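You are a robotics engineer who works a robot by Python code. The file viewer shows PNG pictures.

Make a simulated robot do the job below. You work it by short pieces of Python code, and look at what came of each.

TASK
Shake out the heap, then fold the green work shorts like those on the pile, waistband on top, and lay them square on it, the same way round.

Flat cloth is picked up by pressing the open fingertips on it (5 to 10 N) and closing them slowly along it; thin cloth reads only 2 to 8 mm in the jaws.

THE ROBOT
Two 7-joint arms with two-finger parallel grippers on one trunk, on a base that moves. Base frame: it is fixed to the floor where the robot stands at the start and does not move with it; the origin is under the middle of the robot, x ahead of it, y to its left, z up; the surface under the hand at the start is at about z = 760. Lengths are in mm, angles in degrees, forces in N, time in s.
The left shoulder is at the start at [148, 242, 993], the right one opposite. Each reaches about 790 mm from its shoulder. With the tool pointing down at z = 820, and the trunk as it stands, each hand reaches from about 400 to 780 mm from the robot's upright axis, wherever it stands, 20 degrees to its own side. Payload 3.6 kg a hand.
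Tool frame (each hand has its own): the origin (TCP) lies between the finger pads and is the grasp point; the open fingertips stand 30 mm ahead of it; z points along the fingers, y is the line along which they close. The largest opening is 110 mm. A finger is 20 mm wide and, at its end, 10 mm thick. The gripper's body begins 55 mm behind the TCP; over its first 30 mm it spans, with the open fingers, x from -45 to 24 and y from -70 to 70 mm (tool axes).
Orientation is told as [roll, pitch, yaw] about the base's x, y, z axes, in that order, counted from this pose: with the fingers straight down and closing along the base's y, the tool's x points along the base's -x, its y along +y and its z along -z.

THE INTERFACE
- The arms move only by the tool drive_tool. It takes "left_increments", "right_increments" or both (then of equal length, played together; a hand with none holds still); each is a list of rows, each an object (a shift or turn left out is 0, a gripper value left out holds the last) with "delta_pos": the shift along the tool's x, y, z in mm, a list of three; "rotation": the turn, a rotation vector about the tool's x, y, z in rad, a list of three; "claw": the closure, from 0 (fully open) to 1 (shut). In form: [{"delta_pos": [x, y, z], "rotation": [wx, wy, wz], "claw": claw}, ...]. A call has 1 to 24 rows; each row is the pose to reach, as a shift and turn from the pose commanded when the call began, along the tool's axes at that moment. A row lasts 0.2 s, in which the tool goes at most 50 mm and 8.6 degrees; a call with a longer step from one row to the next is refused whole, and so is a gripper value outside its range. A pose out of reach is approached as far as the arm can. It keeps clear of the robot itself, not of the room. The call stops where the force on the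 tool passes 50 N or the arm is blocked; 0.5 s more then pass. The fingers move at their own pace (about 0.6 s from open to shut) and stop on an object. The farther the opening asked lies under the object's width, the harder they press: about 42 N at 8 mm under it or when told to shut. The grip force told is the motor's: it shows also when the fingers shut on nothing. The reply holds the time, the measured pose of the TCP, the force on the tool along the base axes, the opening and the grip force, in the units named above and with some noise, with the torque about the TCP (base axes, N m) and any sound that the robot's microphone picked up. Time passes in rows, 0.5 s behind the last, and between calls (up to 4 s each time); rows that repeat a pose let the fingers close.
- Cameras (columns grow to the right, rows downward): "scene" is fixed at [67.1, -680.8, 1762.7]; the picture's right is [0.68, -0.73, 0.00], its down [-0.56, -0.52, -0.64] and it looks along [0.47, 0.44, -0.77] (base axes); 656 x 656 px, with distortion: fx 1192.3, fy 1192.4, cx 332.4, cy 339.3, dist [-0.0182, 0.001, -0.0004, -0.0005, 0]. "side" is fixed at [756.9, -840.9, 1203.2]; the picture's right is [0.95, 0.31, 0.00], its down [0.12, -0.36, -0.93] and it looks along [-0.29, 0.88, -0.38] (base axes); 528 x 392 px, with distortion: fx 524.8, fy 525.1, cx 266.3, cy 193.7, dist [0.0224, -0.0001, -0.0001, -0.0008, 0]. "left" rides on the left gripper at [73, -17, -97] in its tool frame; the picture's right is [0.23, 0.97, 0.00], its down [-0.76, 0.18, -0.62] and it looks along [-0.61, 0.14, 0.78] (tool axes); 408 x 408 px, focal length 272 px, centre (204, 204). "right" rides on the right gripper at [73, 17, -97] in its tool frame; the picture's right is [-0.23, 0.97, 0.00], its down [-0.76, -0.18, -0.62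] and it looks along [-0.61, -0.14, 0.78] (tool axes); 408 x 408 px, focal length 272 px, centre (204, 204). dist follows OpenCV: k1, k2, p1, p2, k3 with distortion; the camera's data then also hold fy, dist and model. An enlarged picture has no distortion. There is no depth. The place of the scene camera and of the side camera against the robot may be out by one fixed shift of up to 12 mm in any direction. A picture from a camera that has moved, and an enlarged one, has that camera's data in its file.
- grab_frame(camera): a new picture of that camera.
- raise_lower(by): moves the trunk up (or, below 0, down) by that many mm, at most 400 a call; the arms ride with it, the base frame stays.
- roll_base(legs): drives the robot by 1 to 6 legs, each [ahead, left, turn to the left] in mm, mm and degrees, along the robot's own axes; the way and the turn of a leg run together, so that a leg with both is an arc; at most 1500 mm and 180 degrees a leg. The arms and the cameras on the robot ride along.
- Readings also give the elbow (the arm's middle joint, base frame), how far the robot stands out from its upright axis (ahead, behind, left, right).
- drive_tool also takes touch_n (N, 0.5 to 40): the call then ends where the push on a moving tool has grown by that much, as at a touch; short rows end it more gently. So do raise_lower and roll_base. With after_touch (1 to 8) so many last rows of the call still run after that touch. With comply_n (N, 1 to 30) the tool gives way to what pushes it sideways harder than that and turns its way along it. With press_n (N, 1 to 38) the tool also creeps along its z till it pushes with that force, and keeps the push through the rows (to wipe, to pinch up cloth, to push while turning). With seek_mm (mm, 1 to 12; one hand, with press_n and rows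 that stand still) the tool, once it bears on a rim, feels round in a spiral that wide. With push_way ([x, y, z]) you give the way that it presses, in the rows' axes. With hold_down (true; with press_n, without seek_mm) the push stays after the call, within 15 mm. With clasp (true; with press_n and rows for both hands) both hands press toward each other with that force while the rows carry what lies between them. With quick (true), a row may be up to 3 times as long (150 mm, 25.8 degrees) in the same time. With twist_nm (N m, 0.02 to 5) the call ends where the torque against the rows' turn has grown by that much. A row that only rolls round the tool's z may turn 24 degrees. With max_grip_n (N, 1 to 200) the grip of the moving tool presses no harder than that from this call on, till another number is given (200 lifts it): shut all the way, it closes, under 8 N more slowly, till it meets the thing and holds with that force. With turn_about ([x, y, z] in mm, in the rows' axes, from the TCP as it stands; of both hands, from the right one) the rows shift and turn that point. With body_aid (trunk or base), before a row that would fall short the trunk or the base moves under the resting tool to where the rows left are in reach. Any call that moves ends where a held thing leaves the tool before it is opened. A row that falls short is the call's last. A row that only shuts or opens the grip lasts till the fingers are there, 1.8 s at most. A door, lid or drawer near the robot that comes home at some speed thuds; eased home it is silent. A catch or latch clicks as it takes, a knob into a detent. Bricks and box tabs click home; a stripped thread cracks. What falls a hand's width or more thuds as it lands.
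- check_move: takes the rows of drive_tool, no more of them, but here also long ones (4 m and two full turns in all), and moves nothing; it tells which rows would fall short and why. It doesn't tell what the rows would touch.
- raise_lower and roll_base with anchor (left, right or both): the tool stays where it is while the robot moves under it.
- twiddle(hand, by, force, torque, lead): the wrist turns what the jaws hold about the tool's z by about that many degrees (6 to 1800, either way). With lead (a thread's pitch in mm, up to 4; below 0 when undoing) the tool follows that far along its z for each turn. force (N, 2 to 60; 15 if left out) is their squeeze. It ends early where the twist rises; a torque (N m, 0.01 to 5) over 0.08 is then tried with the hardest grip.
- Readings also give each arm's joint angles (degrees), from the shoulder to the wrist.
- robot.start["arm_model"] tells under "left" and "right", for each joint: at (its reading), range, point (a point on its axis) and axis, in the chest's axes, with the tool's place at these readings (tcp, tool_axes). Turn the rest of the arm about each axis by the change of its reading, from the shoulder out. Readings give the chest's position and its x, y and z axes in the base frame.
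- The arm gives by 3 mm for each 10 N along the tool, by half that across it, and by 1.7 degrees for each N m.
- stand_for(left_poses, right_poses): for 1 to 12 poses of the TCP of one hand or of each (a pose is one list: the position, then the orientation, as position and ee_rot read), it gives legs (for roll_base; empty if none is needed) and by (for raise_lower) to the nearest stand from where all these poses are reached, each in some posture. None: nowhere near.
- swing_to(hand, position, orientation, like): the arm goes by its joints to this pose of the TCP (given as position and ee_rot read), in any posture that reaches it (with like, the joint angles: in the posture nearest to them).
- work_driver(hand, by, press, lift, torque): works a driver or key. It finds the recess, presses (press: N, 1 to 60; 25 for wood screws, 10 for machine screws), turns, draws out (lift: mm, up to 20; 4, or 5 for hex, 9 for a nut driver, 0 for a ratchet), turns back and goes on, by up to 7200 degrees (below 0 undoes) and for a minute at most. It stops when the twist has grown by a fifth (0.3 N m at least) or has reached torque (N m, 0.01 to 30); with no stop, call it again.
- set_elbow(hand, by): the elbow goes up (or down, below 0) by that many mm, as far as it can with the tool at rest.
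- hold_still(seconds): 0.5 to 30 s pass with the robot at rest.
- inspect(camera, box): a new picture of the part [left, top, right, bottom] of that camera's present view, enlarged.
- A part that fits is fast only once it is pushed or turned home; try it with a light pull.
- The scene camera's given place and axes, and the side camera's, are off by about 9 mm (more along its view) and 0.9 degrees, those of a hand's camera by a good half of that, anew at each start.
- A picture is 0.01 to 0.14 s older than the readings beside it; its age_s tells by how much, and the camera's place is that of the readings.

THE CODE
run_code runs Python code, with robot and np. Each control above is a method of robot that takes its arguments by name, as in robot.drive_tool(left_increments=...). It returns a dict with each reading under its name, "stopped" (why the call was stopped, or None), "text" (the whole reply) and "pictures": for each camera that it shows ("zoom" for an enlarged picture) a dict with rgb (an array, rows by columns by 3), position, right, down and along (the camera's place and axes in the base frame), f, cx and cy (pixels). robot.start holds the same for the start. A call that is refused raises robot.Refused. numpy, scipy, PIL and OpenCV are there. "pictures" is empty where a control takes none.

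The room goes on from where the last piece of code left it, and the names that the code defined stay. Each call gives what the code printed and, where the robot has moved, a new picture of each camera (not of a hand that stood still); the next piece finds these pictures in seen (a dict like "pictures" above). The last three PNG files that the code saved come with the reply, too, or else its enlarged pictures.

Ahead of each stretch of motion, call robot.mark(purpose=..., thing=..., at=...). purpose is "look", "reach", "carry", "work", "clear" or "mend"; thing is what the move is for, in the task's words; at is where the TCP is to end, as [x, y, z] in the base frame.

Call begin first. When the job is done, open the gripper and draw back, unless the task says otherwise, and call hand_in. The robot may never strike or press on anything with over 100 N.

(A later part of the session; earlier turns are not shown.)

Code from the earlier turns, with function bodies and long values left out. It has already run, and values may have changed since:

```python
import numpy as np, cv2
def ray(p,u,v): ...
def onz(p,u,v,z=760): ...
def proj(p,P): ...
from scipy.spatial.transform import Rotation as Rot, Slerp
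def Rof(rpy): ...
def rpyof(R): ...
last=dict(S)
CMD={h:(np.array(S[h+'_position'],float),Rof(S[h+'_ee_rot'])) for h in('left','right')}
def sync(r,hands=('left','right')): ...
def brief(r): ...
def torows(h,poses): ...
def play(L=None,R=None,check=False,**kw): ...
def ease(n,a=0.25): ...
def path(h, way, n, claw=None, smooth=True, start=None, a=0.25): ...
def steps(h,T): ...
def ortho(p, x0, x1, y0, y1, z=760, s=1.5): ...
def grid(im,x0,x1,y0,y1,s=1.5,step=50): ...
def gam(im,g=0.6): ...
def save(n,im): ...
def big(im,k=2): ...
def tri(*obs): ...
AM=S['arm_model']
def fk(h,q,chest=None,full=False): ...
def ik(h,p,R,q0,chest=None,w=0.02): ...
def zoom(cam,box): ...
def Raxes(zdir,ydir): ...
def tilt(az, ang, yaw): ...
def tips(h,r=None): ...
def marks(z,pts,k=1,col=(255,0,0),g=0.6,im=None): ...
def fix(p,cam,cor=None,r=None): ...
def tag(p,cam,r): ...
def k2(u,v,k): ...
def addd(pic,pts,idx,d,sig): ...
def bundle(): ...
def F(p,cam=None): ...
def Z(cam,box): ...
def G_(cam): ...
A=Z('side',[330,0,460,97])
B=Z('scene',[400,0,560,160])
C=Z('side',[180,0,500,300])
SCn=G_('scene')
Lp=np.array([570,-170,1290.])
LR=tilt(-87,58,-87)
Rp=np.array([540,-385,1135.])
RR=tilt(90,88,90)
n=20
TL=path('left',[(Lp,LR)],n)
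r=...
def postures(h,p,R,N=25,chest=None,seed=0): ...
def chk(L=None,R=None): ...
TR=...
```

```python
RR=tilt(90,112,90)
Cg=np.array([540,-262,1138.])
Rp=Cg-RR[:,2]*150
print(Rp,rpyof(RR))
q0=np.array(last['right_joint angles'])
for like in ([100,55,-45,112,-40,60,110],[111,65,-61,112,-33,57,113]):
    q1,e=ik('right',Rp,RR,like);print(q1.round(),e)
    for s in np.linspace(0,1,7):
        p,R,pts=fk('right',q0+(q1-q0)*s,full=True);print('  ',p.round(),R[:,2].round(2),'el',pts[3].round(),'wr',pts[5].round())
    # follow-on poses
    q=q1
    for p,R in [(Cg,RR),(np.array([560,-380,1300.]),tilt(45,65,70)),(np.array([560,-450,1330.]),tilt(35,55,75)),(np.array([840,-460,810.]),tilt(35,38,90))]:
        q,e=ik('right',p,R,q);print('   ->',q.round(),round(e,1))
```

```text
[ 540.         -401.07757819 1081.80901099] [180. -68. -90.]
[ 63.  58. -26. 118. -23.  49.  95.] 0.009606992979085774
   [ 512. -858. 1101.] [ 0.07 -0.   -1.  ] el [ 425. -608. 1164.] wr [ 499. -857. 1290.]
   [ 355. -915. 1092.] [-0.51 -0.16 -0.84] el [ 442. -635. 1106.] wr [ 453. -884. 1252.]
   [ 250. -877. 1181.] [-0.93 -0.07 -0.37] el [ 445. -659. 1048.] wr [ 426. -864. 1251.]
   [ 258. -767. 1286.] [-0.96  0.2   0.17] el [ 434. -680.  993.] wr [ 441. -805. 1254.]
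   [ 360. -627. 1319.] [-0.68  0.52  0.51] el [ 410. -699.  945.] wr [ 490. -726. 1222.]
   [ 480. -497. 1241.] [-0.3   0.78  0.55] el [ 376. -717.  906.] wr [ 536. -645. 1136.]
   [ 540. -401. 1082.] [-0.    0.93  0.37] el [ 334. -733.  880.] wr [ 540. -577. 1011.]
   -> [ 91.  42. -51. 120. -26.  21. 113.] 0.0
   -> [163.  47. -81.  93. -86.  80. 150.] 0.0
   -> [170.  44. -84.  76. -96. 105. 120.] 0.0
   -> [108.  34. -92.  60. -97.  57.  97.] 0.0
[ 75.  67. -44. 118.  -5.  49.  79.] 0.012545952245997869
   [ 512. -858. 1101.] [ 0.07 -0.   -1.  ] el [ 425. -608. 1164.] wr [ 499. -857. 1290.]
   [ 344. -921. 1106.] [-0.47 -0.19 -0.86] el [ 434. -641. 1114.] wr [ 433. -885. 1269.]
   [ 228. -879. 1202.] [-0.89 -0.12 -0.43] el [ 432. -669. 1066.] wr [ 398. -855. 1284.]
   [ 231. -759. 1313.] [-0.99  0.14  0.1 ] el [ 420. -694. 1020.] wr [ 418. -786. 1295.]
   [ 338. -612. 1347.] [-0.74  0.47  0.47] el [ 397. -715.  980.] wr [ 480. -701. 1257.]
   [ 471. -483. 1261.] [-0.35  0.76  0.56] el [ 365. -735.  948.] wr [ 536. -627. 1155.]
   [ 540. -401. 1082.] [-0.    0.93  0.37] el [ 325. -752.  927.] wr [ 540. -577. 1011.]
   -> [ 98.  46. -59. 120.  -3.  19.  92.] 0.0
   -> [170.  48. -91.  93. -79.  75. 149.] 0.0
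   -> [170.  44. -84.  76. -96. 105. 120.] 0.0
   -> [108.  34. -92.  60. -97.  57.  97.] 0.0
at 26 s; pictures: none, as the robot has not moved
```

```python
def track(h,T,q,chest=None):
    out=[]
    for p,R,c in T:
        q,e=ik(h,p,R,q,chest,w=0.05);out.append((q,e))
    return out
for mid,Rm in [([640,-660,1090],tilt(0,85,0)),([620,-600,1090],tilt(25,95,25)),([600,-700,1080],tilt(0,60,0)),([600,-560,1085],tilt(40,100,40))]:
    T=path('right',[(mid,Rm)],14);qm,e=track('right',T,q0)[-1]
    print(mid,qm.round(),round(e,1),fk('right',qm,full=True)[2][3].round())
    best=None
    for q1,el in postures('right',Rp,RR,N=20):
        if q1[1]<25 or el[2]<860: continue
        pp=np.array([fk('right',qm+(q1-qm)*s)[0] for s in np.linspace(0,1,11)])
        Ln=np.linalg.norm(np.diff(pp,axis=0),axis=1).sum()
        if best is None or Ln<best[0]: best=(Ln,q1,pp,el)
    print('  ',round(best[0]),best[1].round(),best[3].round());print(best[2][::2].round())
```

```text
[640, -660, 1090] [115. -21.  71. 124. 113. 135.  54.] 0.0 [ 497. -386. 1025.]
   1062 [ 79.  68. -48. 118.  -2.  50.  76.] [ 324. -755.  937.]
[[ 640. -660. 1090.]
 [ 517. -800. 1101.]
 [ 353. -811. 1192.]
 [ 292. -665. 1293.]
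 [ 391. -475. 1274.]
 [ 540. -401. 1082.]]
[620, -600, 1090] [153. -16. 113. 124.  71. 158.  -7.] 0.0 [ 433. -416. 1192.]
   1373 [ 79.  68. -48. 118.  -2.  50.  76.] [ 324. -755.  937.]
[[ 620. -600. 1090.]
 [ 478. -775.  996.]
 [ 245. -828. 1040.]
 [ 146. -700. 1216.]
 [ 310. -495. 1293.]
 [ 540. -401. 1082.]]
[600, -700, 1080] [126. -13.  68. 114.  68. 149.  35.] 0.0 [ 494. -431. 1086.]
   1066 [ 79.  68. -48. 118.  -2.  50.  76.] [ 324. -755.  937.]
[[ 600. -700. 1080.]
 [ 434. -815. 1086.]
 [ 276. -788. 1182.]
 [ 256. -635. 1285.]
 [ 386. -466. 1267.]
 [ 540. -401. 1082.]]
[600, -560, 1085] [169.  -3. 131. 124.  56. 151. -20.] 0.0 [ 382. -480. 1247.]
   1525 [ 79.  68. -48. 118.  -2.  50.  76.] [ 324. -755.  937.]
[[ 600. -560. 1085.]
 [ 453. -745.  937.]
 [ 191. -805.  966.]
 [  84. -691. 1180.]
 [ 281. -499. 1300.]
 [ 540. -401. 1082.]]
at 26 s; pictures: none, as the robot has not moved
```

```python
from scipy.optimize import minimize
qT=np.array([79,68,-48,118,-2,50,76.])
def plen(qa,qb,n=7):
    Q=[fk('right',qa+(qb-qa)*s,full=True) for s in np.linspace(0,1,n)]
    pp=np.array([x[0] for x in Q]);rot=sum(np.degrees(Rot.from_matrix(Q[i][1].T@Q[i+1][1]).magnitude()) for i in range(n-1))
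    pen=sum(max(0,-950-x[0][1])+max(0,-930-x[2][5][1])+max(0,900-x[2][3][2])+max(0,950-x[0][2]) for x in Q)
    return np.linalg.norm(np.diff(pp,axis=0),axis=1).sum(),rot,pen,pp
def cost(q):
    a,r,pen,pp=plen(q0,q);p,R=fk('right',q)
    return a+1.5*r+5*pen+np.linalg.norm(p-Rp)+1.5*np.degrees(Rot.from_matrix(R.T@RR).magnitude())
for init in([110,45,-25,55,60,80,60],[120,50,-40,50,100,60,20]):
    s=minimize(cost,init,method='L-BFGS-B',bounds=[(60,165),(20,100),(-100,-25),(25,125),(-150,150),(30,155),(-150,150)],options={'maxiter':25,'eps':0.05})
    q=s.x;a,r,pen,pp=plen(q0,q);p,R,pts=fk('right',q,full=True)
    print(q.round(),round(s.fun),round(a),round(r),pen,p.round(),R[:,2].round(2),rpyof(R).round(),pts[3].round());print(pp.round())
    T=path('right',[(Rp,RR)],14,start=(p,R));print([ (x.round().tolist(),round(e)) for x,e in track('right',T,q)[::4]])
```

```text
[110.  27. -25.  25.  28. 155.  67.] 963 191 106 0 [ 608. -815. 1130.] [-0.73 -0.66  0.17] [-100.   17.  -51.] [ 483. -603. 1015.]
[[ 512. -858. 1101.]
 [ 501. -873. 1125.]
 [ 504. -875. 1149.]
 [ 520. -866. 1164.]
 [ 546. -851. 1167.]
 [ 577. -833. 1156.]
 [ 608. -815. 1130.]]
[([107.0, 27.0, -23.0, 29.0, 21.0, 157.0, 63.0], 0), ([85.0, 28.0, -15.0, 54.0, -20.0, 150.0, 49.0], 0), ([70.0, 48.0, -30.0, 86.0, -15.0, 108.0, 54.0], 0), ([72.0, 65.0, -40.0, 116.0, -7.0, 54.0, 77.0], 0)]
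[110.  27. -25.  25.  28. 155.  67.] 963 191 106 0 [ 608. -815. 1130.] [-0.73 -0.66  0.17] [-100.   17.  -51.] [ 483. -603. 1015.]
[[ 512. -858. 1101.]
 [ 501. -873. 1125.]
 [ 504. -875. 1149.]
 [ 520. -866. 1164.]
 [ 546. -851. 1167.]
 [ 577. -833. 1156.]
 [ 608. -815. 1130.]]
[([107.0, 27.0, -23.0, 29.0, 21.0, 157.0, 63.0], 0), ([85.0, 28.0, -15.0, 54.0, -19.0, 150.0, 49.0], 0), ([70.0, 48.0, -30.0, 86.0, -15.0, 108.0, 54.0], 0), ([72.0, 65.0, -40.0, 116.0, -7.0, 54.0, 77.0], 0)]
at 26 s; pictures: none, as the robot has not moved
```

```python
for mid,Rm in [([700,-760,1170],tilt(0,88,0)),([680,-700,1130],tilt(20,80,20)),([660,-650,1100],tilt(40,70,40)),([620,-620,1000],tilt(45,40,45)),([620,-600,1090],tilt(60,90,60))]:
    res=[]
    for q1,el in postures('right',np.array(mid,float),Rm,N=16):
        if q1[2]>0 or q1[5]<0 or q1[0]<40: continue
        a,r,pen,pp=plen(q0,q1);res.append((a+1.5*r,a,r,pen,q1,el,pp))
    if not res: continue
    c,a,r,pen,q1,el,pp=min(res,key=lambda x:x[0])
    print(mid,round(a),round(r),round(pen),q1.round(),el.round());print(pp.round().tolist())
```

```text
[700, -760, 1170] 1030 304 0 [  84.   70.  -15.   91. -131.   60.  172.] [ 313. -764.  965.]
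[[512.0, -858.0, 1101.0], [316.0, -907.0, 1120.0], [226.0, -841.0, 1248.0], [308.0, -742.0, 1359.0], [481.0, -694.0, 1363.0], [627.0, -716.0, 1277.0], [700.0, -760.0, 1170.0]]
[680, -700, 1130] 1332 294 0 [132.  84. -81.  93. -84.  47. 155.] [ 254. -781. 1019.]
[[512.0, -858.0, 1101.0], [271.0, -911.0, 1169.0], [139.0, -803.0, 1308.0], [202.0, -652.0, 1422.0], [396.0, -579.0, 1429.0], [585.0, -613.0, 1317.0], [680.0, -700.0, 1130.0]]
[660, -650, 1100] 925 285 0 [  80.   59.   -2.   89. -115.  100.  128.] [ 351. -740.  933.]
[[512.0, -858.0, 1101.0], [355.0, -900.0, 1097.0], [260.0, -856.0, 1181.0], [285.0, -764.0, 1277.0], [409.0, -677.0, 1304.0], [557.0, -636.0, 1234.0], [660.0, -650.0, 1100.0]]
[620, -620, 1000] 973 302 0 [  79.   64.  -15.   99. -127.  122.  121.] [ 334. -751.  941.]
[[512.0, -858.0, 1101.0], [343.0, -895.0, 1100.0], [247.0, -831.0, 1186.0], [283.0, -719.0, 1268.0], [414.0, -624.0, 1263.0], [550.0, -590.0, 1157.0], [620.0, -620.0, 1000.0]]
[620, -600, 1090] 1173 258 0 [100.  85. -61.  95. -31.  62.  97.] [ 251. -783.  998.]
[[512.0, -858.0, 1101.0], [317.0, -926.0, 1126.0], [186.0, -873.0, 1235.0], [197.0, -751.0, 1351.0], [338.0, -637.0, 1384.0], [514.0, -584.0, 1289.0], [620.0, -600.0, 1090.0]]
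at 26 s; pictures: none, as the robot has not moved
```

```python
for q1,el in postures('right',Rp,RR,N=30):
    if q1[5]>0: continue
    a,r,pen,pp=plen(q0,q1);print(q1.round(),el.round(),round(a),round(r),round(pen));print('   ',pp.round().tolist())
def cost(q):
    a,r,pen,pp=plen(q0,q,5);b,r2,pen2,pp2=plen(q,qT,5)
    return a+b+1.5*(r+r2)+5*(pen+pen2)
for init in([100,20,20,80,10,30,46],[120,10,60,90,60,60,46]):
    s=minimize(cost,init,method='L-BFGS-B',bounds=[(40,165),(-20,100),(-100,100),(25,135),(-150,150),(-60,155),(-150,150)],options={'maxiter':25,'eps':0.05})
    q=s.x;a,r,pen,pp=plen(q0,q);b,r2,pen2,pp2=plen(q,qT);p,R,pts=fk('right',q,full=True)
    print(q.round(),round(a),round(r),round(b),round(r2),pen,pen2,R[:,2].round(2),pts[3].round());print(pp.round().tolist(),pp2.round().tolist())
```

```text
[ 54.  30.   0. 118. 149. -68. -18.] [ 369. -631.  783.] 1049 276 261
    [[512.0, -858.0, 1101.0], [449.0, -948.0, 1074.0], [414.0, -1006.0, 1141.0], [453.0, -969.0, 1264.0], [552.0, -805.0, 1329.0], [611.0, -574.0, 1252.0], [540.0, -401.0, 1082.0]]
[  71.  -20.   38.  118.  153. -144.   42.] [ 442. -385.  818.] 864 275 127
    [[512.0, -858.0, 1101.0], [507.0, -929.0, 1094.0], [549.0, -965.0, 1164.0], [602.0, -888.0, 1259.0], [613.0, -709.0, 1290.0], [574.0, -521.0, 1214.0], [540.0, -401.0, 1082.0]]
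[ 56.  46. -11. 118. 164. -55. -38.] [ 348. -694.  828.] 1136 280 207
    [[512.0, -858.0, 1101.0], [436.0, -957.0, 1074.0], [383.0, -1018.0, 1151.0], [415.0, -976.0, 1292.0], [530.0, -802.0, 1364.0], [610.0, -566.0, 1268.0], [540.0, -401.0, 1082.0]]
[  74.  -23.   42.  118.  159. -155.   51.] [ 445. -370.  832.] 862 276 100
    [[512.0, -858.0, 1101.0], [514.0, -930.0, 1097.0], [561.0, -962.0, 1170.0], [608.0, -878.0, 1267.0], [603.0, -696.0, 1293.0], [560.0, -513.0, 1210.0], [540.0, -401.0, 1082.0]]
[  71.   65.  -38.  118. -164.  -49.  -71.] [ 327. -748.  915.] 1267 411 0
    [[512.0, -858.0, 1101.0], [266.0, -899.0, 1185.0], [270.0, -787.0, 1386.0], [447.0, -714.0, 1454.0], [563.0, -671.0, 1415.0], [593.0, -545.0, 1308.0], [540.0, -401.0, 1082.0]]
[  71.   65.  -38.  118. -164.  -49.  -71.] [ 327. -748.  915.] 1267 411 0
    [[512.0, -858.0, 1101.0], [266.0, -899.0, 1185.0], [270.0, -787.0, 1386.0], [447.0, -714.0, 1454.0], [563.0, -671.0, 1415.0], [593.0, -545.0, 1308.0], [540.0, -401.0, 1082.0]]
[  74.   66.  -42.  118. -161.  -49.  -74.] [ 326. -751.  923.] 1279 408 0
    [[512.0, -858.0, 1101.0], [263.0, -899.0, 1187.0], [264.0, -783.0, 1390.0], [441.0, -706.0, 1460.0], [561.0, -661.0, 1420.0], [594.0, -538.0, 1310.0], [540.0, -401.0, 1082.0]]
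[  86.   70.  -57.  118. -150.  -51.  -83.] [ 322. -759.  953.] 1331 397 0
    [[512.0, -858.0, 1101.0], [251.0, -897.0, 1198.0], [237.0, -765.0, 1406.0], [415.0, -667.0, 1485.0], [550.0, -615.0, 1441.0], [596.0, -509.0, 1314.0], [540.0, -401.0, 1082.0]]
[ 106.   72.  -80.  118. -139.  -54.  -91.] [ 319. -763.  987.] 1404 383 0
    [[512.0, -858.0, 1101.0], [234.0, -892.0, 1217.0], [204.0, -732.0, 1429.0], [382.0, -610.0, 1513.0], [535.0, -554.0, 1464.0], [595.0, -473.0, 1318.0], [540.0, -401.0, 1082.0]]
[ -66.  107.   89.  118. -135.  -55.  -94.] [ 318. -763. 1000.] 1412 442 118
    [[512.0, -858.0, 1101.0], [265.0, -946.0, 1007.0], [183.0, -951.0, 1165.0], [269.0, -950.0, 1295.0], [403.0, -862.0, 1379.0], [564.0, -630.0, 1318.0], [540.0, -401.0, 1082.0]]
[  -6.  147.    1.  118.  -69. -111. -107.] [ 344. -643. 1213.] 1565 427 77
    [[512.0, -858.0, 1101.0], [204.0, -967.0, 1089.0], [132.0, -914.0, 1321.0], [288.0, -849.0, 1463.0], [458.0, -741.0, 1474.0], [585.0, -546.0, 1338.0], [540.0, -401.0, 1082.0]]
[ 90.   3.   2.  66. -48. 155.  33.] 382 127 259 108 0 0.8288843148343403 [-0.93 -0.22  0.3 ] [ 499. -493.  908.]
[[512.0, -858.0, 1101.0], [479.0, -857.0, 1106.0], [462.0, -835.0, 1130.0], [466.0, -791.0, 1160.0], [489.0, -726.0, 1178.0], [519.0, -644.0, 1176.0], [546.0, -553.0, 1148.0]] [[546.0, -553.0, 1148.0], [516.0, -535.0, 1177.0], [499.0, -505.0, 1192.0], [496.0, -470.0, 1192.0], [505.0, -438.0, 1174.0], [522.0, -413.0, 1138.0], [541.0, -404.0, 1085.0]]
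[ 91.  -0.   5.  66. -50. 155.  40.] 378 127 262 108 0 0.6671391731274525 [-0.92 -0.25  0.29] [ 500. -475.  911.]
[[512.0, -858.0, 1101.0], [483.0, -854.0, 1106.0], [469.0, -829.0, 1130.0], [475.0, -784.0, 1158.0], [497.0, -718.0, 1176.0], [525.0, -635.0, 1174.0], [548.0, -543.0, 1149.0]] [[548.0, -543.0, 1149.0], [517.0, -530.0, 1178.0], [499.0, -503.0, 1195.0], [495.0, -469.0, 1196.0], [503.0, -436.0, 1178.0], [521.0, -412.0, 1141.0], [541.0, -404.0, 1085.0]]
at 26 s; pictures: none, as the robot has not moved
```

```python
qM=np.array([90,3,2,70,-45,135,40.])
from scipy.interpolate import PchipInterpolator
QI=PchipInterpolator([0,0.52,1],np.array([q0,qM,qT]))
JP=[fk('right',QI(s),full=True) for s in np.linspace(0,1,24)[1:]]
TR=[(p,R,None) for p,R,_ in JP]
for p,R,pts in JP[::3]: print(p.round(),R[:,2].round(2),pts[3].round(),pts[5].round())
print(steps('right',TR),chk(R=TR+[(Cg,RR,None)]))
```

```text
[ 501. -849. 1105.] [-0.21 -0.15 -0.97] [ 449. -587. 1144.] [ 541. -820. 1288.]
[ 490. -792. 1150.] [-0.79 -0.38 -0.48] [ 496. -539. 1067.] [ 641. -720. 1241.]
[ 514. -693. 1187.] [-0.95 -0.3   0.06] [ 509. -512.  990.] [ 694. -636. 1175.]
[ 536. -582. 1191.] [-0.93 -0.12  0.35] [ 504. -497.  932.] [ 712. -559. 1124.]
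[ 532. -485. 1183.] [-0.9   0.01  0.43] [ 496. -493.  900.] [ 704. -486. 1102.]
[ 516. -422. 1171.] [-0.85  0.26  0.46] [ 482. -541.  880.] [ 677. -472. 1082.]
[ 514. -389. 1144.] [-0.64  0.61  0.48] [ 443. -633.  879.] [ 635. -504. 1053.]
[ 532. -392. 1102.] [-0.2   0.88  0.43] [ 361. -730.  916.] [ 570. -560. 1021.]
(np.float64(38.8), np.float64(18.6)) right hand would fall short: row 19 (row 19: joint 6 at its end (1 is at the shoulder); short by 12.0 mm and 307.0 degrees; another posture of the arm reaches the last pose; with body_aid the robot looks for a place from which the rows are in reach)
at 26 s; pictures: scene, side
```

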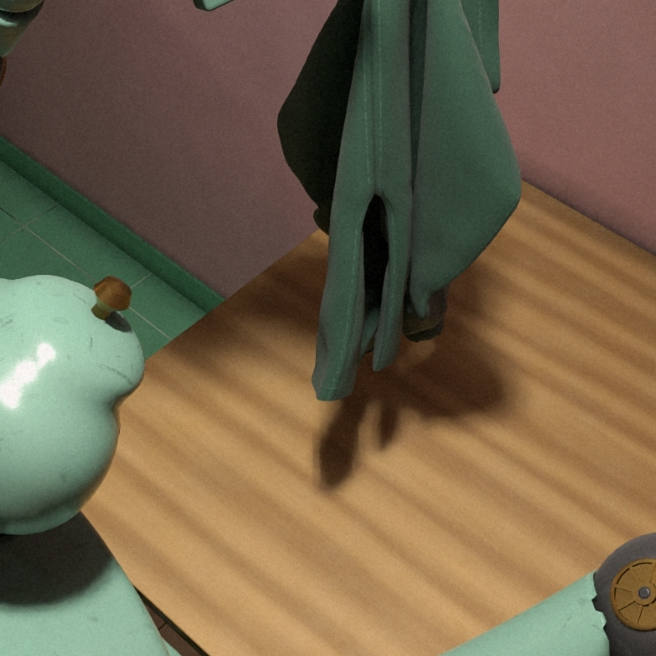

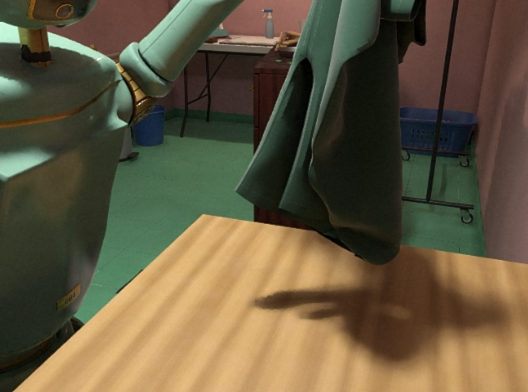

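```python
def swing(h,p,R,like):
    r=robot.swing_to(hand=h,position=[float(x) for x in p],orientation=[float(x) for x in rpyof(R)],like=[float(x) for x in like])
    CMD[h]=(np.array(p,float),R) if np.linalg.norm(np.array(r[h+'_position'])-p)<5 else (np.array(r[h+'_position']),Rof(r[h+'_ee_rot']))
    brief(r);return r
robot.mark(purpose='reach',thing='waistband end of the shorts',at=list(Rp))
pM,RM=fk('right',qM)
r=swing('right',pM,RM,qM)
if r['stopped'] is None and r['right_joint angles'][2]<30:
    r=swing('right',Rp,RR,qT)
    if r['stopped'] is None:
        TL=path('left',[(Lp,LR)],12)
        TR=path('right',[(Rp+RR[:,2]*25,RR)],12,claw=[0,0.5])
        print(steps('left',TL))
        r=play(L=TL,R=TR)
```

```text
Traceback (most recent call last):
  File "code28", line 8, in <module>
    r=swing('right',pM,RM,qM)
  File "code28", line 3, in swing
    r=robot.swing_to(hand=h,position=[float(x) for x in p],orientation=[float(x) for x in rpyof(R)],like=[float(x) for x in like])
Refused: it found no way there; nothing moved
at 26 s; pictures: scene, side
```

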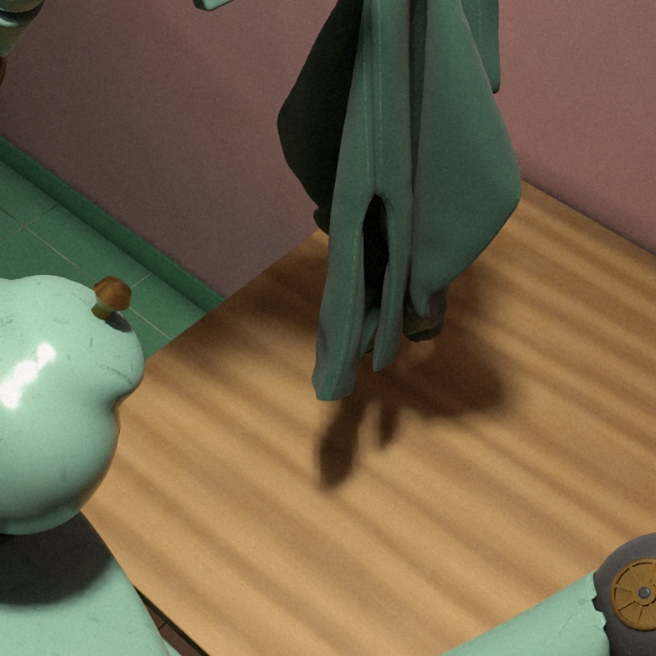

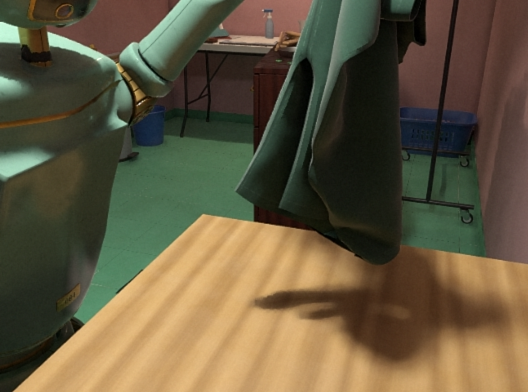

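```python
def torows(h,poses):
    p0,Rc=CMD[h]; rows=[];prev=np.zeros(3)
    for p,R,c in poses:
        w=Rot.from_matrix(Rc.T@R).as_rotvec();a=np.linalg.norm(w)
        if a>1e-6:
            w2=w*(a-2*np.pi)/a
            if np.linalg.norm(w2-prev)<np.linalg.norm(w-prev): w=w2
        prev=w
        row={'delta_pos':[float(x) for x in Rc.T@(np.array(p)-p0)],'rotation':[float(x) for x in w]}
        if c is not None: row['claw']=float(np.clip(c,0,1))
        rows.append(row)
    return rows
print(chk(R=TR+[(Cg,RR,None)]))
# gentler variants: the fingers swing down-and-in instead of backward
for way in ([([560,-700,1050],tilt(150,40,30)),([580,-520,1100],tilt(130,90,70))],
            [([560,-700,1100],tilt(180,50,10)),([580,-540,1150],tilt(150,100,40))],
            [([600,-700,1000],tilt(120,45,45)),([620,-520,1050],tilt(120,100,100))]):
    T=path('right',way+[(Rp,RR)],23)
    print(steps('right',T),chk(R=T+[(Cg,RR,None)]))
```

```text
every row is in reach
(np.float64(33.0), np.float64(10.9)) right hand would fall short: row 6, 7, 8, 9, 10, 11, 12, 13, 14, 15, 16, 17, 18, 19, 20, 21, 22, 23, 24 (row 6: joint 3, 6 at its end (1 is at the shoulder); short by 13.0 mm and 5.0 degrees; another posture of the arm reaches the last pose; with body_aid the robot looks for a place from which the rows are in reach)
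(np.float64(38.0), np.float64(14.1)) right hand would fall short: row 5, 6, 7, 8, 9, 10, 11, 12, 13, 14, 15, 16, 17, 18, 19, 20, 21, 22, 23, 24 (row 5: joint 6 at its end (1 is at the shoulder); short by 36.0 mm and 13.0 degrees; another posture of the arm reaches the last pose; with body_aid the robot looks for a place from which the rows are in reach)
(np.float64(32.0), np.float64(9.8)) right hand would fall short: row 8, 9, 10, 11, 12, 13, 14, 15, 16, 17, 18, 19, 20, 21, 22, 23, 24 (row 8: joint 3, 6 at its end (1 is at the shoulder); short by 19.0 mm and 8.0 degrees; another posture of the arm reaches the last pose; with body_aid the robot looks for a place from which the rows are in reach)
at 26 s; pictures: scene, side
```

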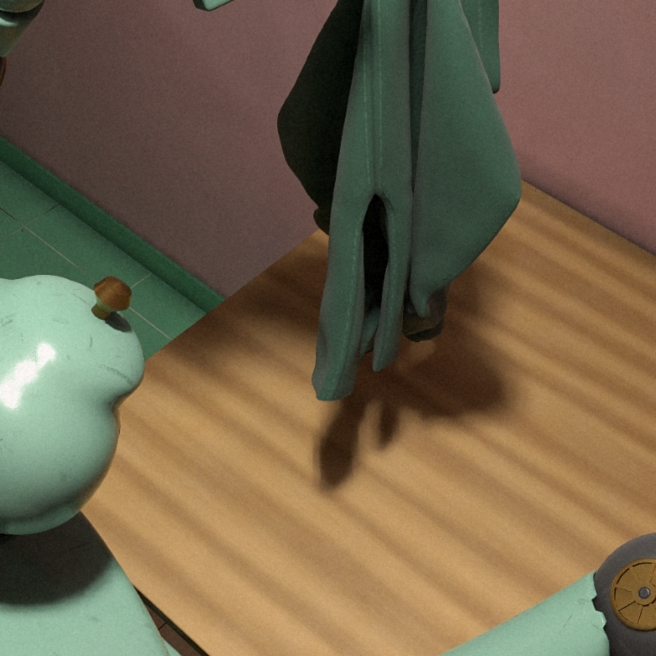

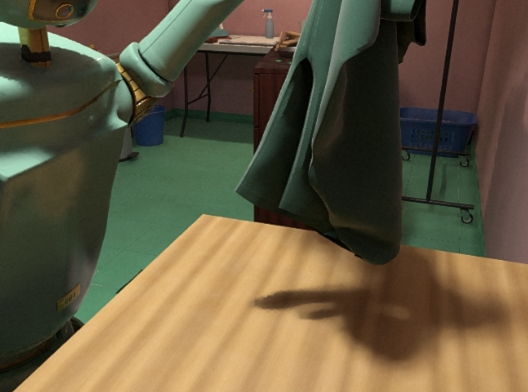

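```python
def resample(poses,dp=44,da=8.0):
    d=[0]
    for (p,R),(p2,R2) in zip(poses[:-1],poses[1:]):
        d.append(d[-1]+max(np.linalg.norm(p2-p)/dp,np.degrees(Rot.from_matrix(R.T@R2).magnitude())/da)+1e-9)
    n=int(np.ceil(d[-1]));s=np.linspace(0,d[-1],n+1)[1:];s[-1]=d[-1]
    ps=np.array([p for p,R in poses]);RS=Slerp(d,Rot.from_matrix(np.array([R for p,R in poses])))(s).as_matrix()
    return [(np.array([np.interp(x,d,ps[:,k]) for k in range(3)]),RS[i],None) for i,x in enumerate(s)]
full=resample([CMD['right']]+[fk('right',QI(s)) for s in np.linspace(0,1,120)[2:]])
print(len(full))
T1=full[:24]
T1=[(p,R,0.5*(i+1)/24) for i,(p,R,c) in enumerate(T1)]
print(steps('right',T1),T1[-1][0].round(),T1[-1][1][:,2].round(2),chk(R=T1))
robot.mark(purpose='reach',thing='waistband end of the shorts',at=list(Rp))
r=play(R=T1)
```

```text
30
(np.float64(43.9), np.float64(8.0)) [ 514. -389. 1144.] [-0.63  0.61  0.48] every row is in reach
t 31.9 stopped None
  left [658.5, -188.6, 1320.3] [0.0, -58.0, -22.1] F [0.7, 0.3, -2.0] w 5.1 g 41.8 q [153.5, 12.6, -66.4, 61.6, 115.2, -106.6, 66.9] el [420.0, 51.1, 1211.0]
  right [514.3, -387.9, 1143.7] [-128.0, -39.3, -107.2] F [0.2, -1.0, 0.1] w 54.1 g 0.0 q [73.4, -3.4, 8.4, 97.1, -75.8, 110.7, 86.2] el [462.0, -459.9, 824.9]
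  right joints allow a turn about the tool's z of: [200.0, -260.0] | trunk travel left (down, up): [-113.0, 650.0] | robot x, y, heading: [48.8, -230.6, -0.0] | stands out: [640.0, 300.0, 360.0, 330.0] | chest position: [180.8, -232.1, 1000.1]
at 32 s; pictures: scene, right, side
```

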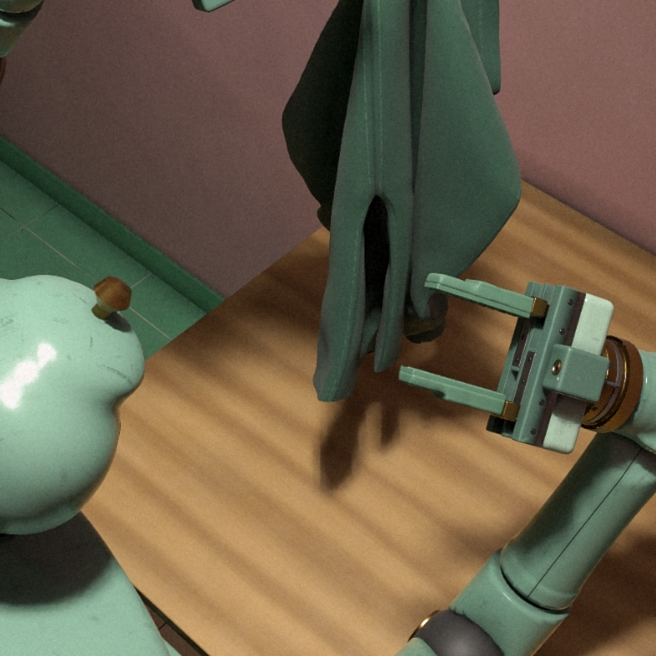

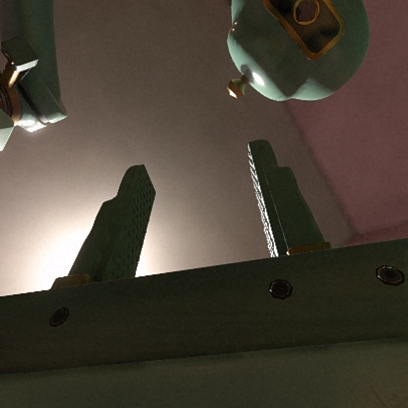

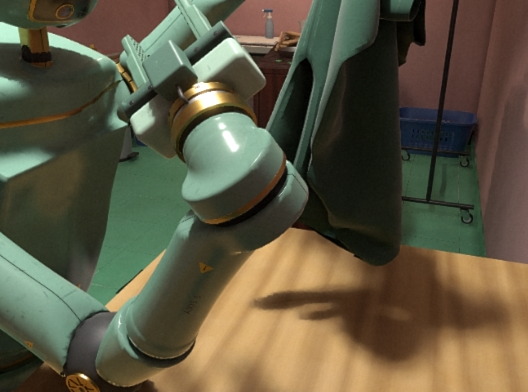

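```python
qa=np.array(last['right_joint angles'])
qb,e=ik('right',Rp,RR,[100,72,-70,118,10,52,62]);print(qb.round(),e)
zs_=[]
for s in np.linspace(0,1,9):
    p,R,pts=fk('right',qa+(qb-qa)*s,full=True);zs_.append(pts[3][2]);print(p.round(),R[:,2].round(2),pts[3].round())
if min(np.diff(zs_))>-0.5:
    r=swing('right',Rp,RR,qb)
```

```text
[ 99.  72. -72. 118.  10.  53.  64.] 0.00023709953524427224
[ 513. -388. 1145.] [-0.64  0.61  0.48] [ 462. -460.  825.]
[ 488. -378. 1161.] [-0.69  0.62  0.37] [ 470. -506.  841.]
[ 469. -366. 1167.] [-0.71  0.64  0.3 ] [ 471. -552.  860.]
[ 458. -356. 1166.] [-0.71  0.65  0.27] [ 464. -596.  881.]
[ 457. -348. 1159.] [-0.66  0.69  0.28] [ 450. -637.  902.]
[ 466. -347. 1147.] [-0.58  0.75  0.31] [ 428. -675.  924.]
[ 485. -353. 1131.] [-0.44  0.83  0.34] [ 398. -710.  944.]
[ 512. -370. 1109.] [-0.24  0.9   0.37] [ 362. -739.  961.]
[ 540. -401. 1082.] [-0.    0.93  0.37] [ 320. -762.  975.]
t 34.8 stopped None
  left [658.6, -188.7, 1320.2] [0.0, -58.0, -22.1] F [0.2, 0.1, -2.4] w 5.1 g 41.8 q [153.7, 12.5, -66.3, 61.3, 115.3, -106.7, 66.8] el [421.0, 50.2, 1211.0]
  right [540.9, -401.5, 1082.0] [-180.0, -68.1, -89.9] F [0.3, -0.9, -0.3] w 54.1 g 0.1 q [96.4, 71.7, -69.0, 118.4, 8.3, 52.2, 65.5] el [321.0, -762.0, 970.9]
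  trunk travel left (down, up): [-113.0, 650.0] | robot x, y, heading: [48.8, -230.6, -0.0] | stands out: [640.0, 300.0, 360.0, 600.0] | chest position: [181.6, -232.2, 998.9]
at 35 s; pictures: scene, right, side
```

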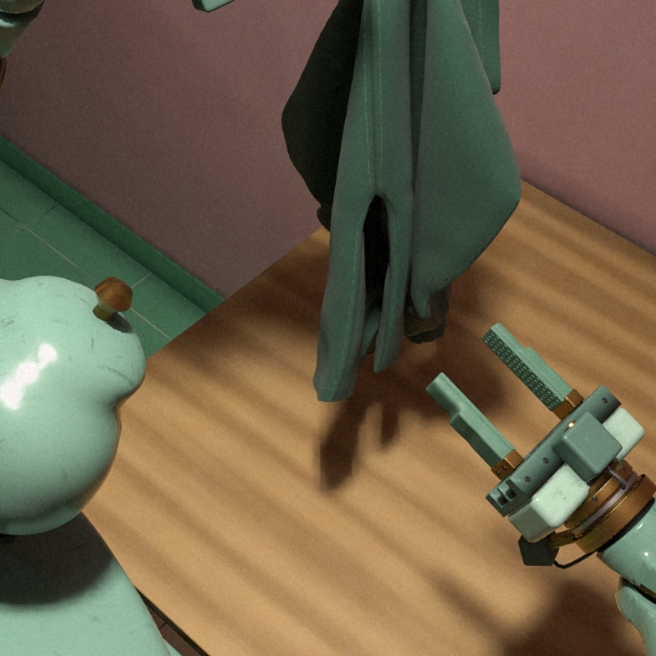

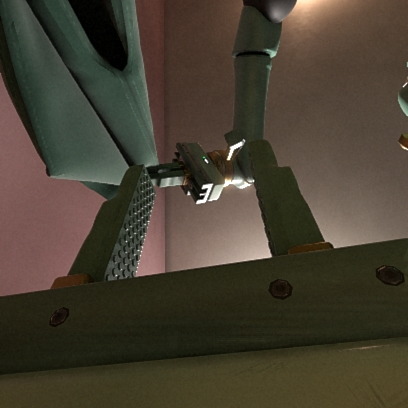

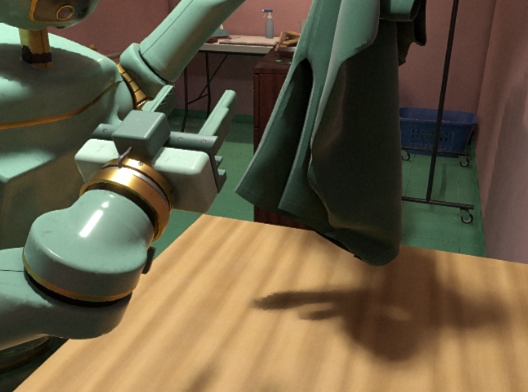

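```python
Lp=np.array([590,-190,1295.])
TL=path('left',[(Lp,LR)],14,a=0.4)
print(steps('left',TL),chk(L=TL))
robot.mark(purpose='carry',thing='green work shorts: waistband end to the right hand',at=list(Lp))
r=play(L=TL)
```

```text
(np.float64(7.5), np.float64(6.5)) every row is in reach
t 38.3 stopped None
  left [588.6, -188.6, 1295.3] [0.1, -58.0, -86.9] F [0.3, -0.2, -2.7] w 5.1 g 41.6 q [138.2, 15.1, -42.3, 57.0, 154.9, -117.7, 22.3] el [463.1, 71.9, 1149.9]
  right [540.3, -401.0, 1082.2] [-180.0, -68.1, -89.8] F [0.1, -1.3, -0.1] w 54.1 g 0.1 q [96.4, 71.7, -68.9, 118.6, 8.4, 52.1, 65.6] el [321.0, -762.0, 970.9]
  left joints allow a turn about the tool's z of: [230.0, -160.0] | trunk travel left (down, up): [-113.0, 650.0] | robot x, y, heading: [48.8, -230.6, -0.0] | stands out: [590.0, 300.0, 380.0, 600.0] | chest position: [181.6, -232.1, 998.9]
at 38 s; pictures: scene, left, side
```

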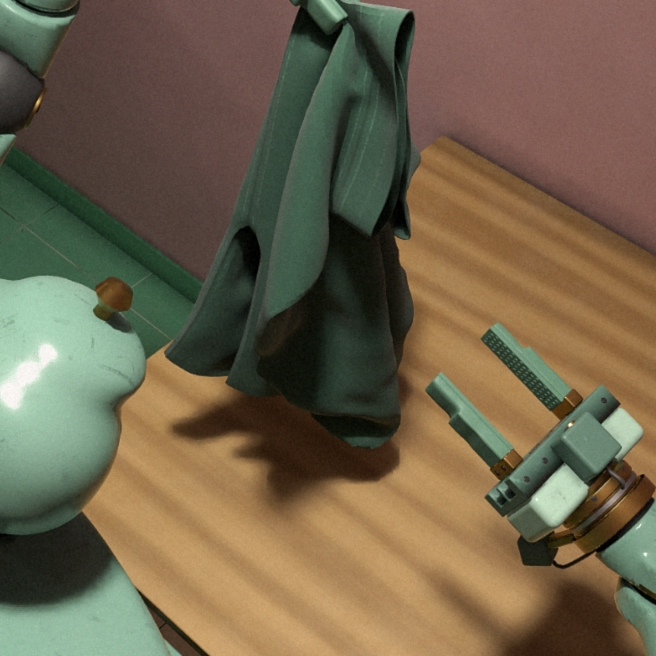

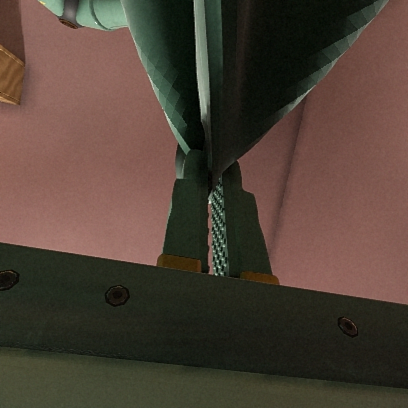

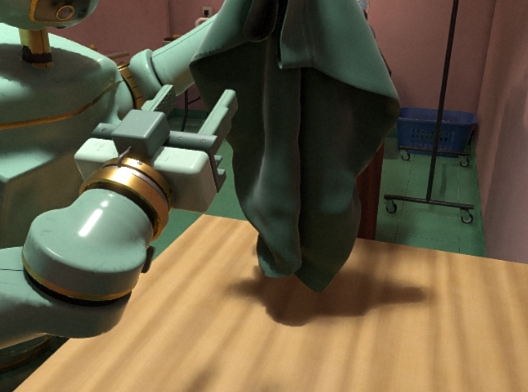

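```python
A=Z('side',[210,0,340,97]);B=Z('scene',[270,0,510,260]);C=Z('right',[60,0,300,240])
save('a',big(gam(A['rgb'],.45),1.8));save('b',big(gam(B['rgb'],.5),1.5));save('c',big(gam(C['rgb'],.5),2.2))
```

```text
at 39 s; pictures: a.png, b.png, c.png
```

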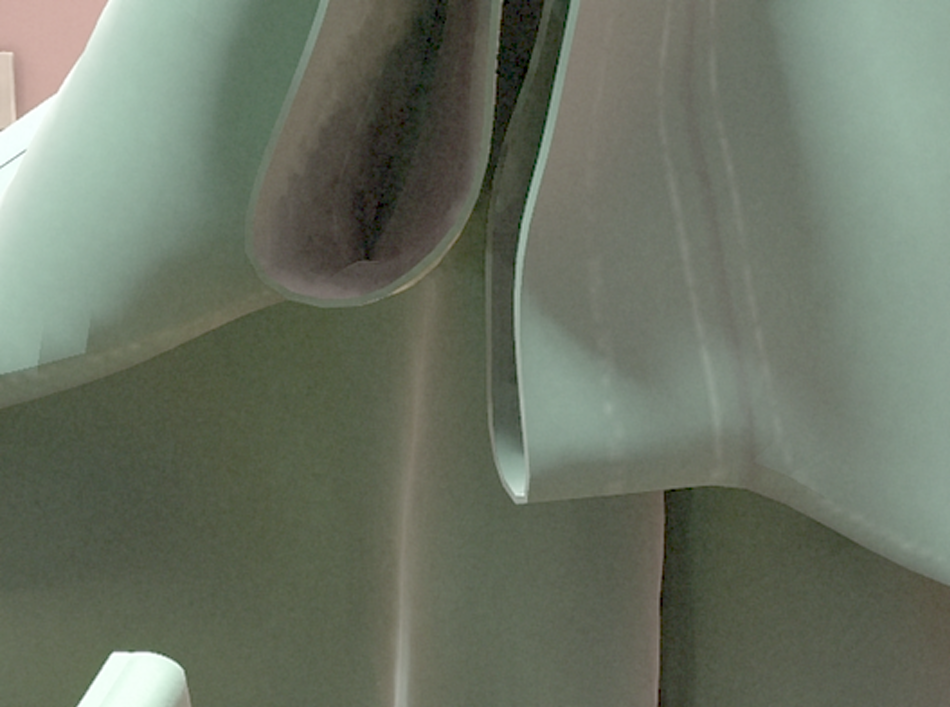

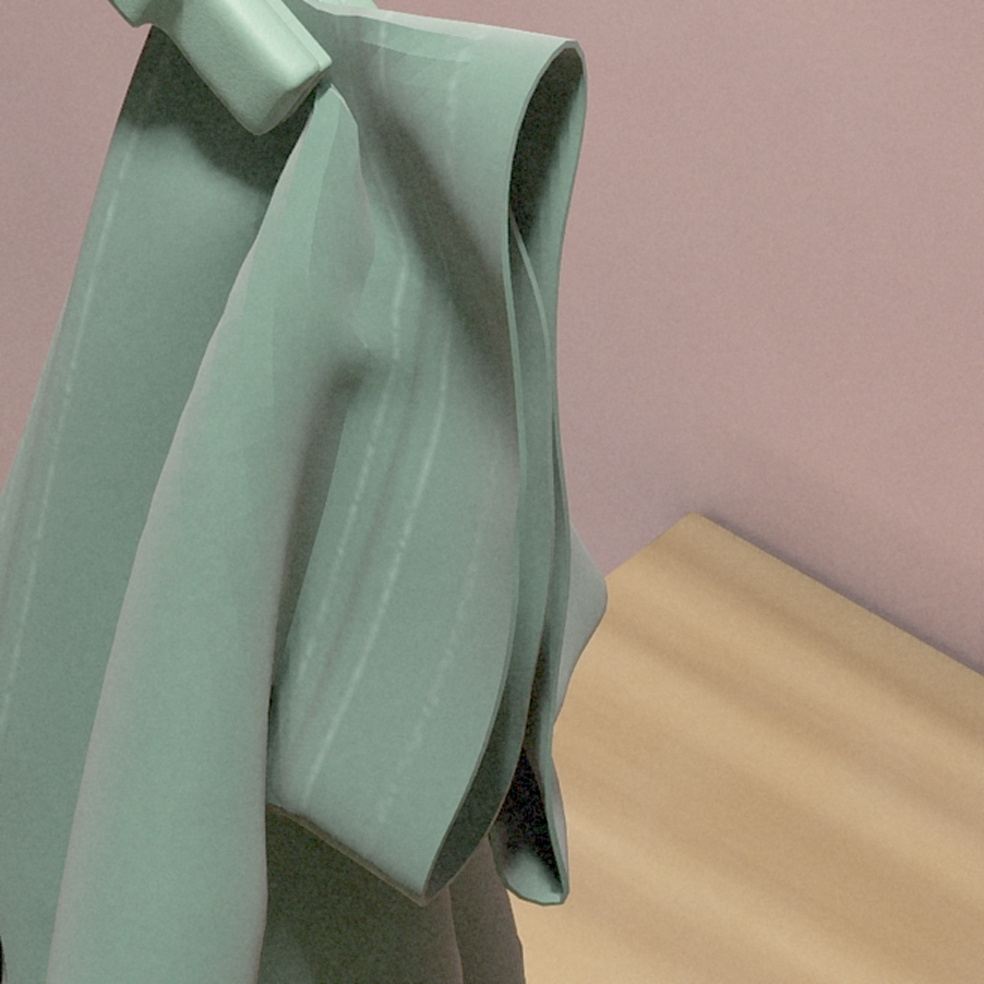

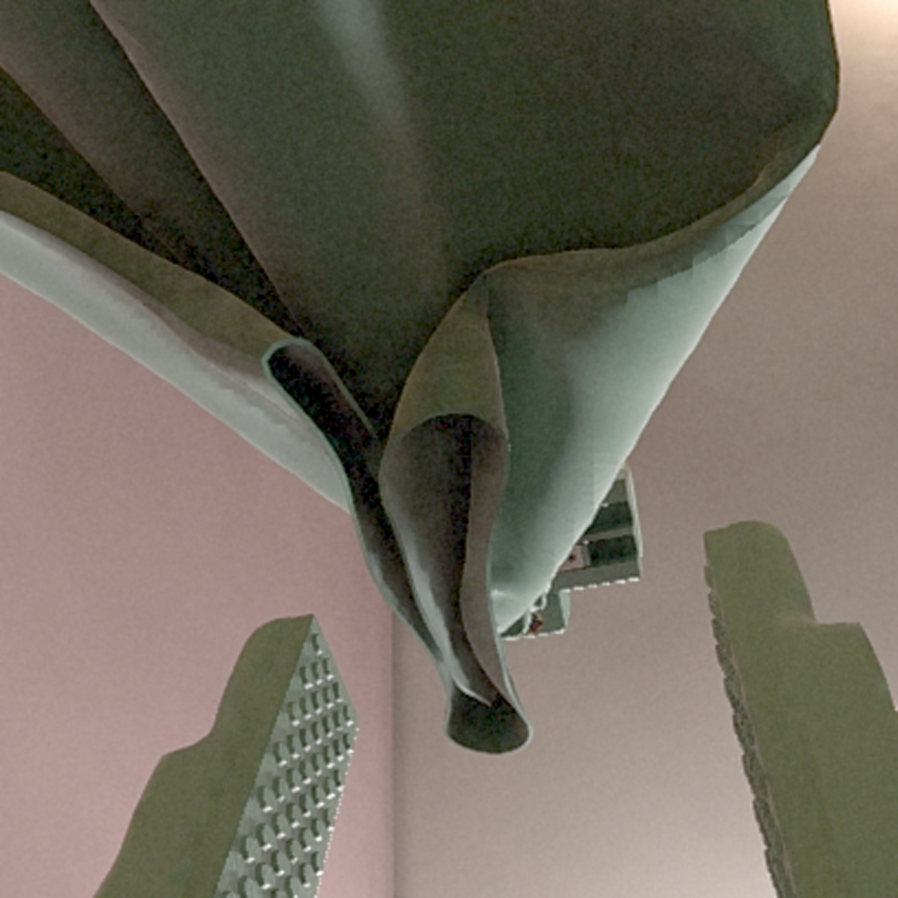

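```python
a=lambda u,v:(A,*k2(u,v,1.8));b=lambda u,v:(B,*k2(u,v,1.5));c=lambda u,v:(C,*k2(u,v,2.2))
print('near loop bottom',tri(a(335,305),b(424,900),c(455,415)))
print('near loop left',tri(a(248,250),c(506,445)))
print('near loop right',tri(a(480,190),c(381,475)))
print('near seam end',tri(b(270,800),c(487,270)))
print('far loop bottom',tri(a(521,500),b(560,903),c(268,358)))
print('far loop bottom2',tri(a(495,450),b(510,890),c(305,340)))
print('top',tri(b(572,42),c(495,752)))
for nm,pp in [('far seam end',a(750,487))]:
    o,d=ray(*pp)
    for y in(-240,-220,-200,-180): X=o+d*(y-o[1])/d[1];print(X.round(),(proj(C,X)*2.2).round())
```

```text
near loop bottom (array([ 559.4, -272. , 1133.1]), [5.0, 3.9, 4.1])
near loop left (array([ 550.6, -279.3, 1141.7]), [3.0, 3.0])
near loop right (array([ 584. , -269.5, 1150.8]), [2.9, 2.9])
near seam end (array([ 549.7, -231.4, 1134.2]), [3.8, 3.8])
far loop bottom (array([ 593.2, -276.1, 1106.9]), [2.9, 0.3, 2.9])
far loop bottom2 (array([ 586.4, -268.1, 1111.5]), [2.5, 1.2, 2.1])
top (array([ 593.2, -263.8, 1305.9]), [2.7, 2.7])
[ 622. -240. 1104.] [[136. 266.]]
[ 617. -220. 1100.] [[156. 196.]]
[ 613. -200. 1097.] [[176. 130.]]
[ 608. -180. 1094.] [[194.  67.]]
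at 39 s; pictures: none, as the robot has not moved
```

```python
RR=tilt(60,135,60)
Cg=np.array([592,-270,1116.])
Rp=Cg-RR[:,2]*65
T=path('right',[(Rp,RR)],8,claw=[0.5,0.72])
print(steps('right',T),chk(R=T+[(Cg,RR,None)]))
for q,e in track('right',T+[(Cg,RR,None)],np.array(last['right_joint angles']))[::2]: print(q.round(),fk('right',q,full=True)[2][3].round())
robot.mark(purpose='reach',thing='waistband end of the shorts',at=list(Cg))
r=play(R=T)
A=Z('side',[210,0,380,127]);B=Z('scene',[330,150,490,310]);C=Z('right',[110,20,310,220])
def tipsat(p,R,w): return [p+R@np.array([x,s*(w/2+t),30]) for s in(-1,1) for t in (0,10) for x in(-10,10)]
tp=tipsat(Cg,RR,31)
save('a',marks(A,tp,1.8,g=.45));save('b',marks(B,tp,1.3,g=.45));save('c',marks(C,tp,2.2,g=.45))
```

```text
(np.float64(14.7), np.float64(5.7)) every row is in reach
[ 95.  71. -68. 120.  12.  49.  62.] [ 323. -760.  966.]
[ 83.  66. -60. 125.  29.  35.  44.] [ 338. -749.  936.]
[ 66.  53. -43. 129.  42.  20.  24.] [ 358. -710.  862.]
[ 53.  33. -32. 129.  41.   7.  14.] [ 363. -630.  776.]
[ 60.  17. -31. 123.  41.  -6.  14.] [ 410. -551.  773.]
t 42.1 stopped stopped in row 8 (right hand): the arm was blocked (forearm on something outside); the commanded pose is now the measured one
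  left [588.5, -188.9, 1295.5] [0.1, -58.0, -86.8] F [0.0, 0.0, -2.8] w 5.1 g 41.8 q [138.0, 15.2, -42.3, 57.2, 154.8, -117.6, 22.3] el [463.1, 72.2, 1150.8]
  right [564.3, -326.5, 1073.8] [-177.6, -49.6, -116.8] F [-0.3, -1.4, -0.3] w 32.3 g 0.2 q [61.6, 45.1, -40.2, 129.3, 57.1, 15.5, 3.2] el [366.0, -681.9, 830.0]
  right joints allow a turn about the tool's z of: [190.0, -300.0] | the right forearm leant on something, up to 55 N | trunk travel left (down, up): [-113.0, 650.0] | robot x, y, heading: [48.8, -230.6, -0.0] | stands out: [590.0, 300.0, 380.0, 530.0] | chest position: [181.2, -232.1, 999.9] | hardest press of base, trunk or arm so far: 31 N | stops so far: 1 | stopped in row 8 (right hand): the arm was blocked (forearm on something outside); the commanded pose is now the measured one
at 42 s; hardest press of base, trunk or arm so far: 31 N; pictures: scene, right, side, a.png, b.png, c.png
```

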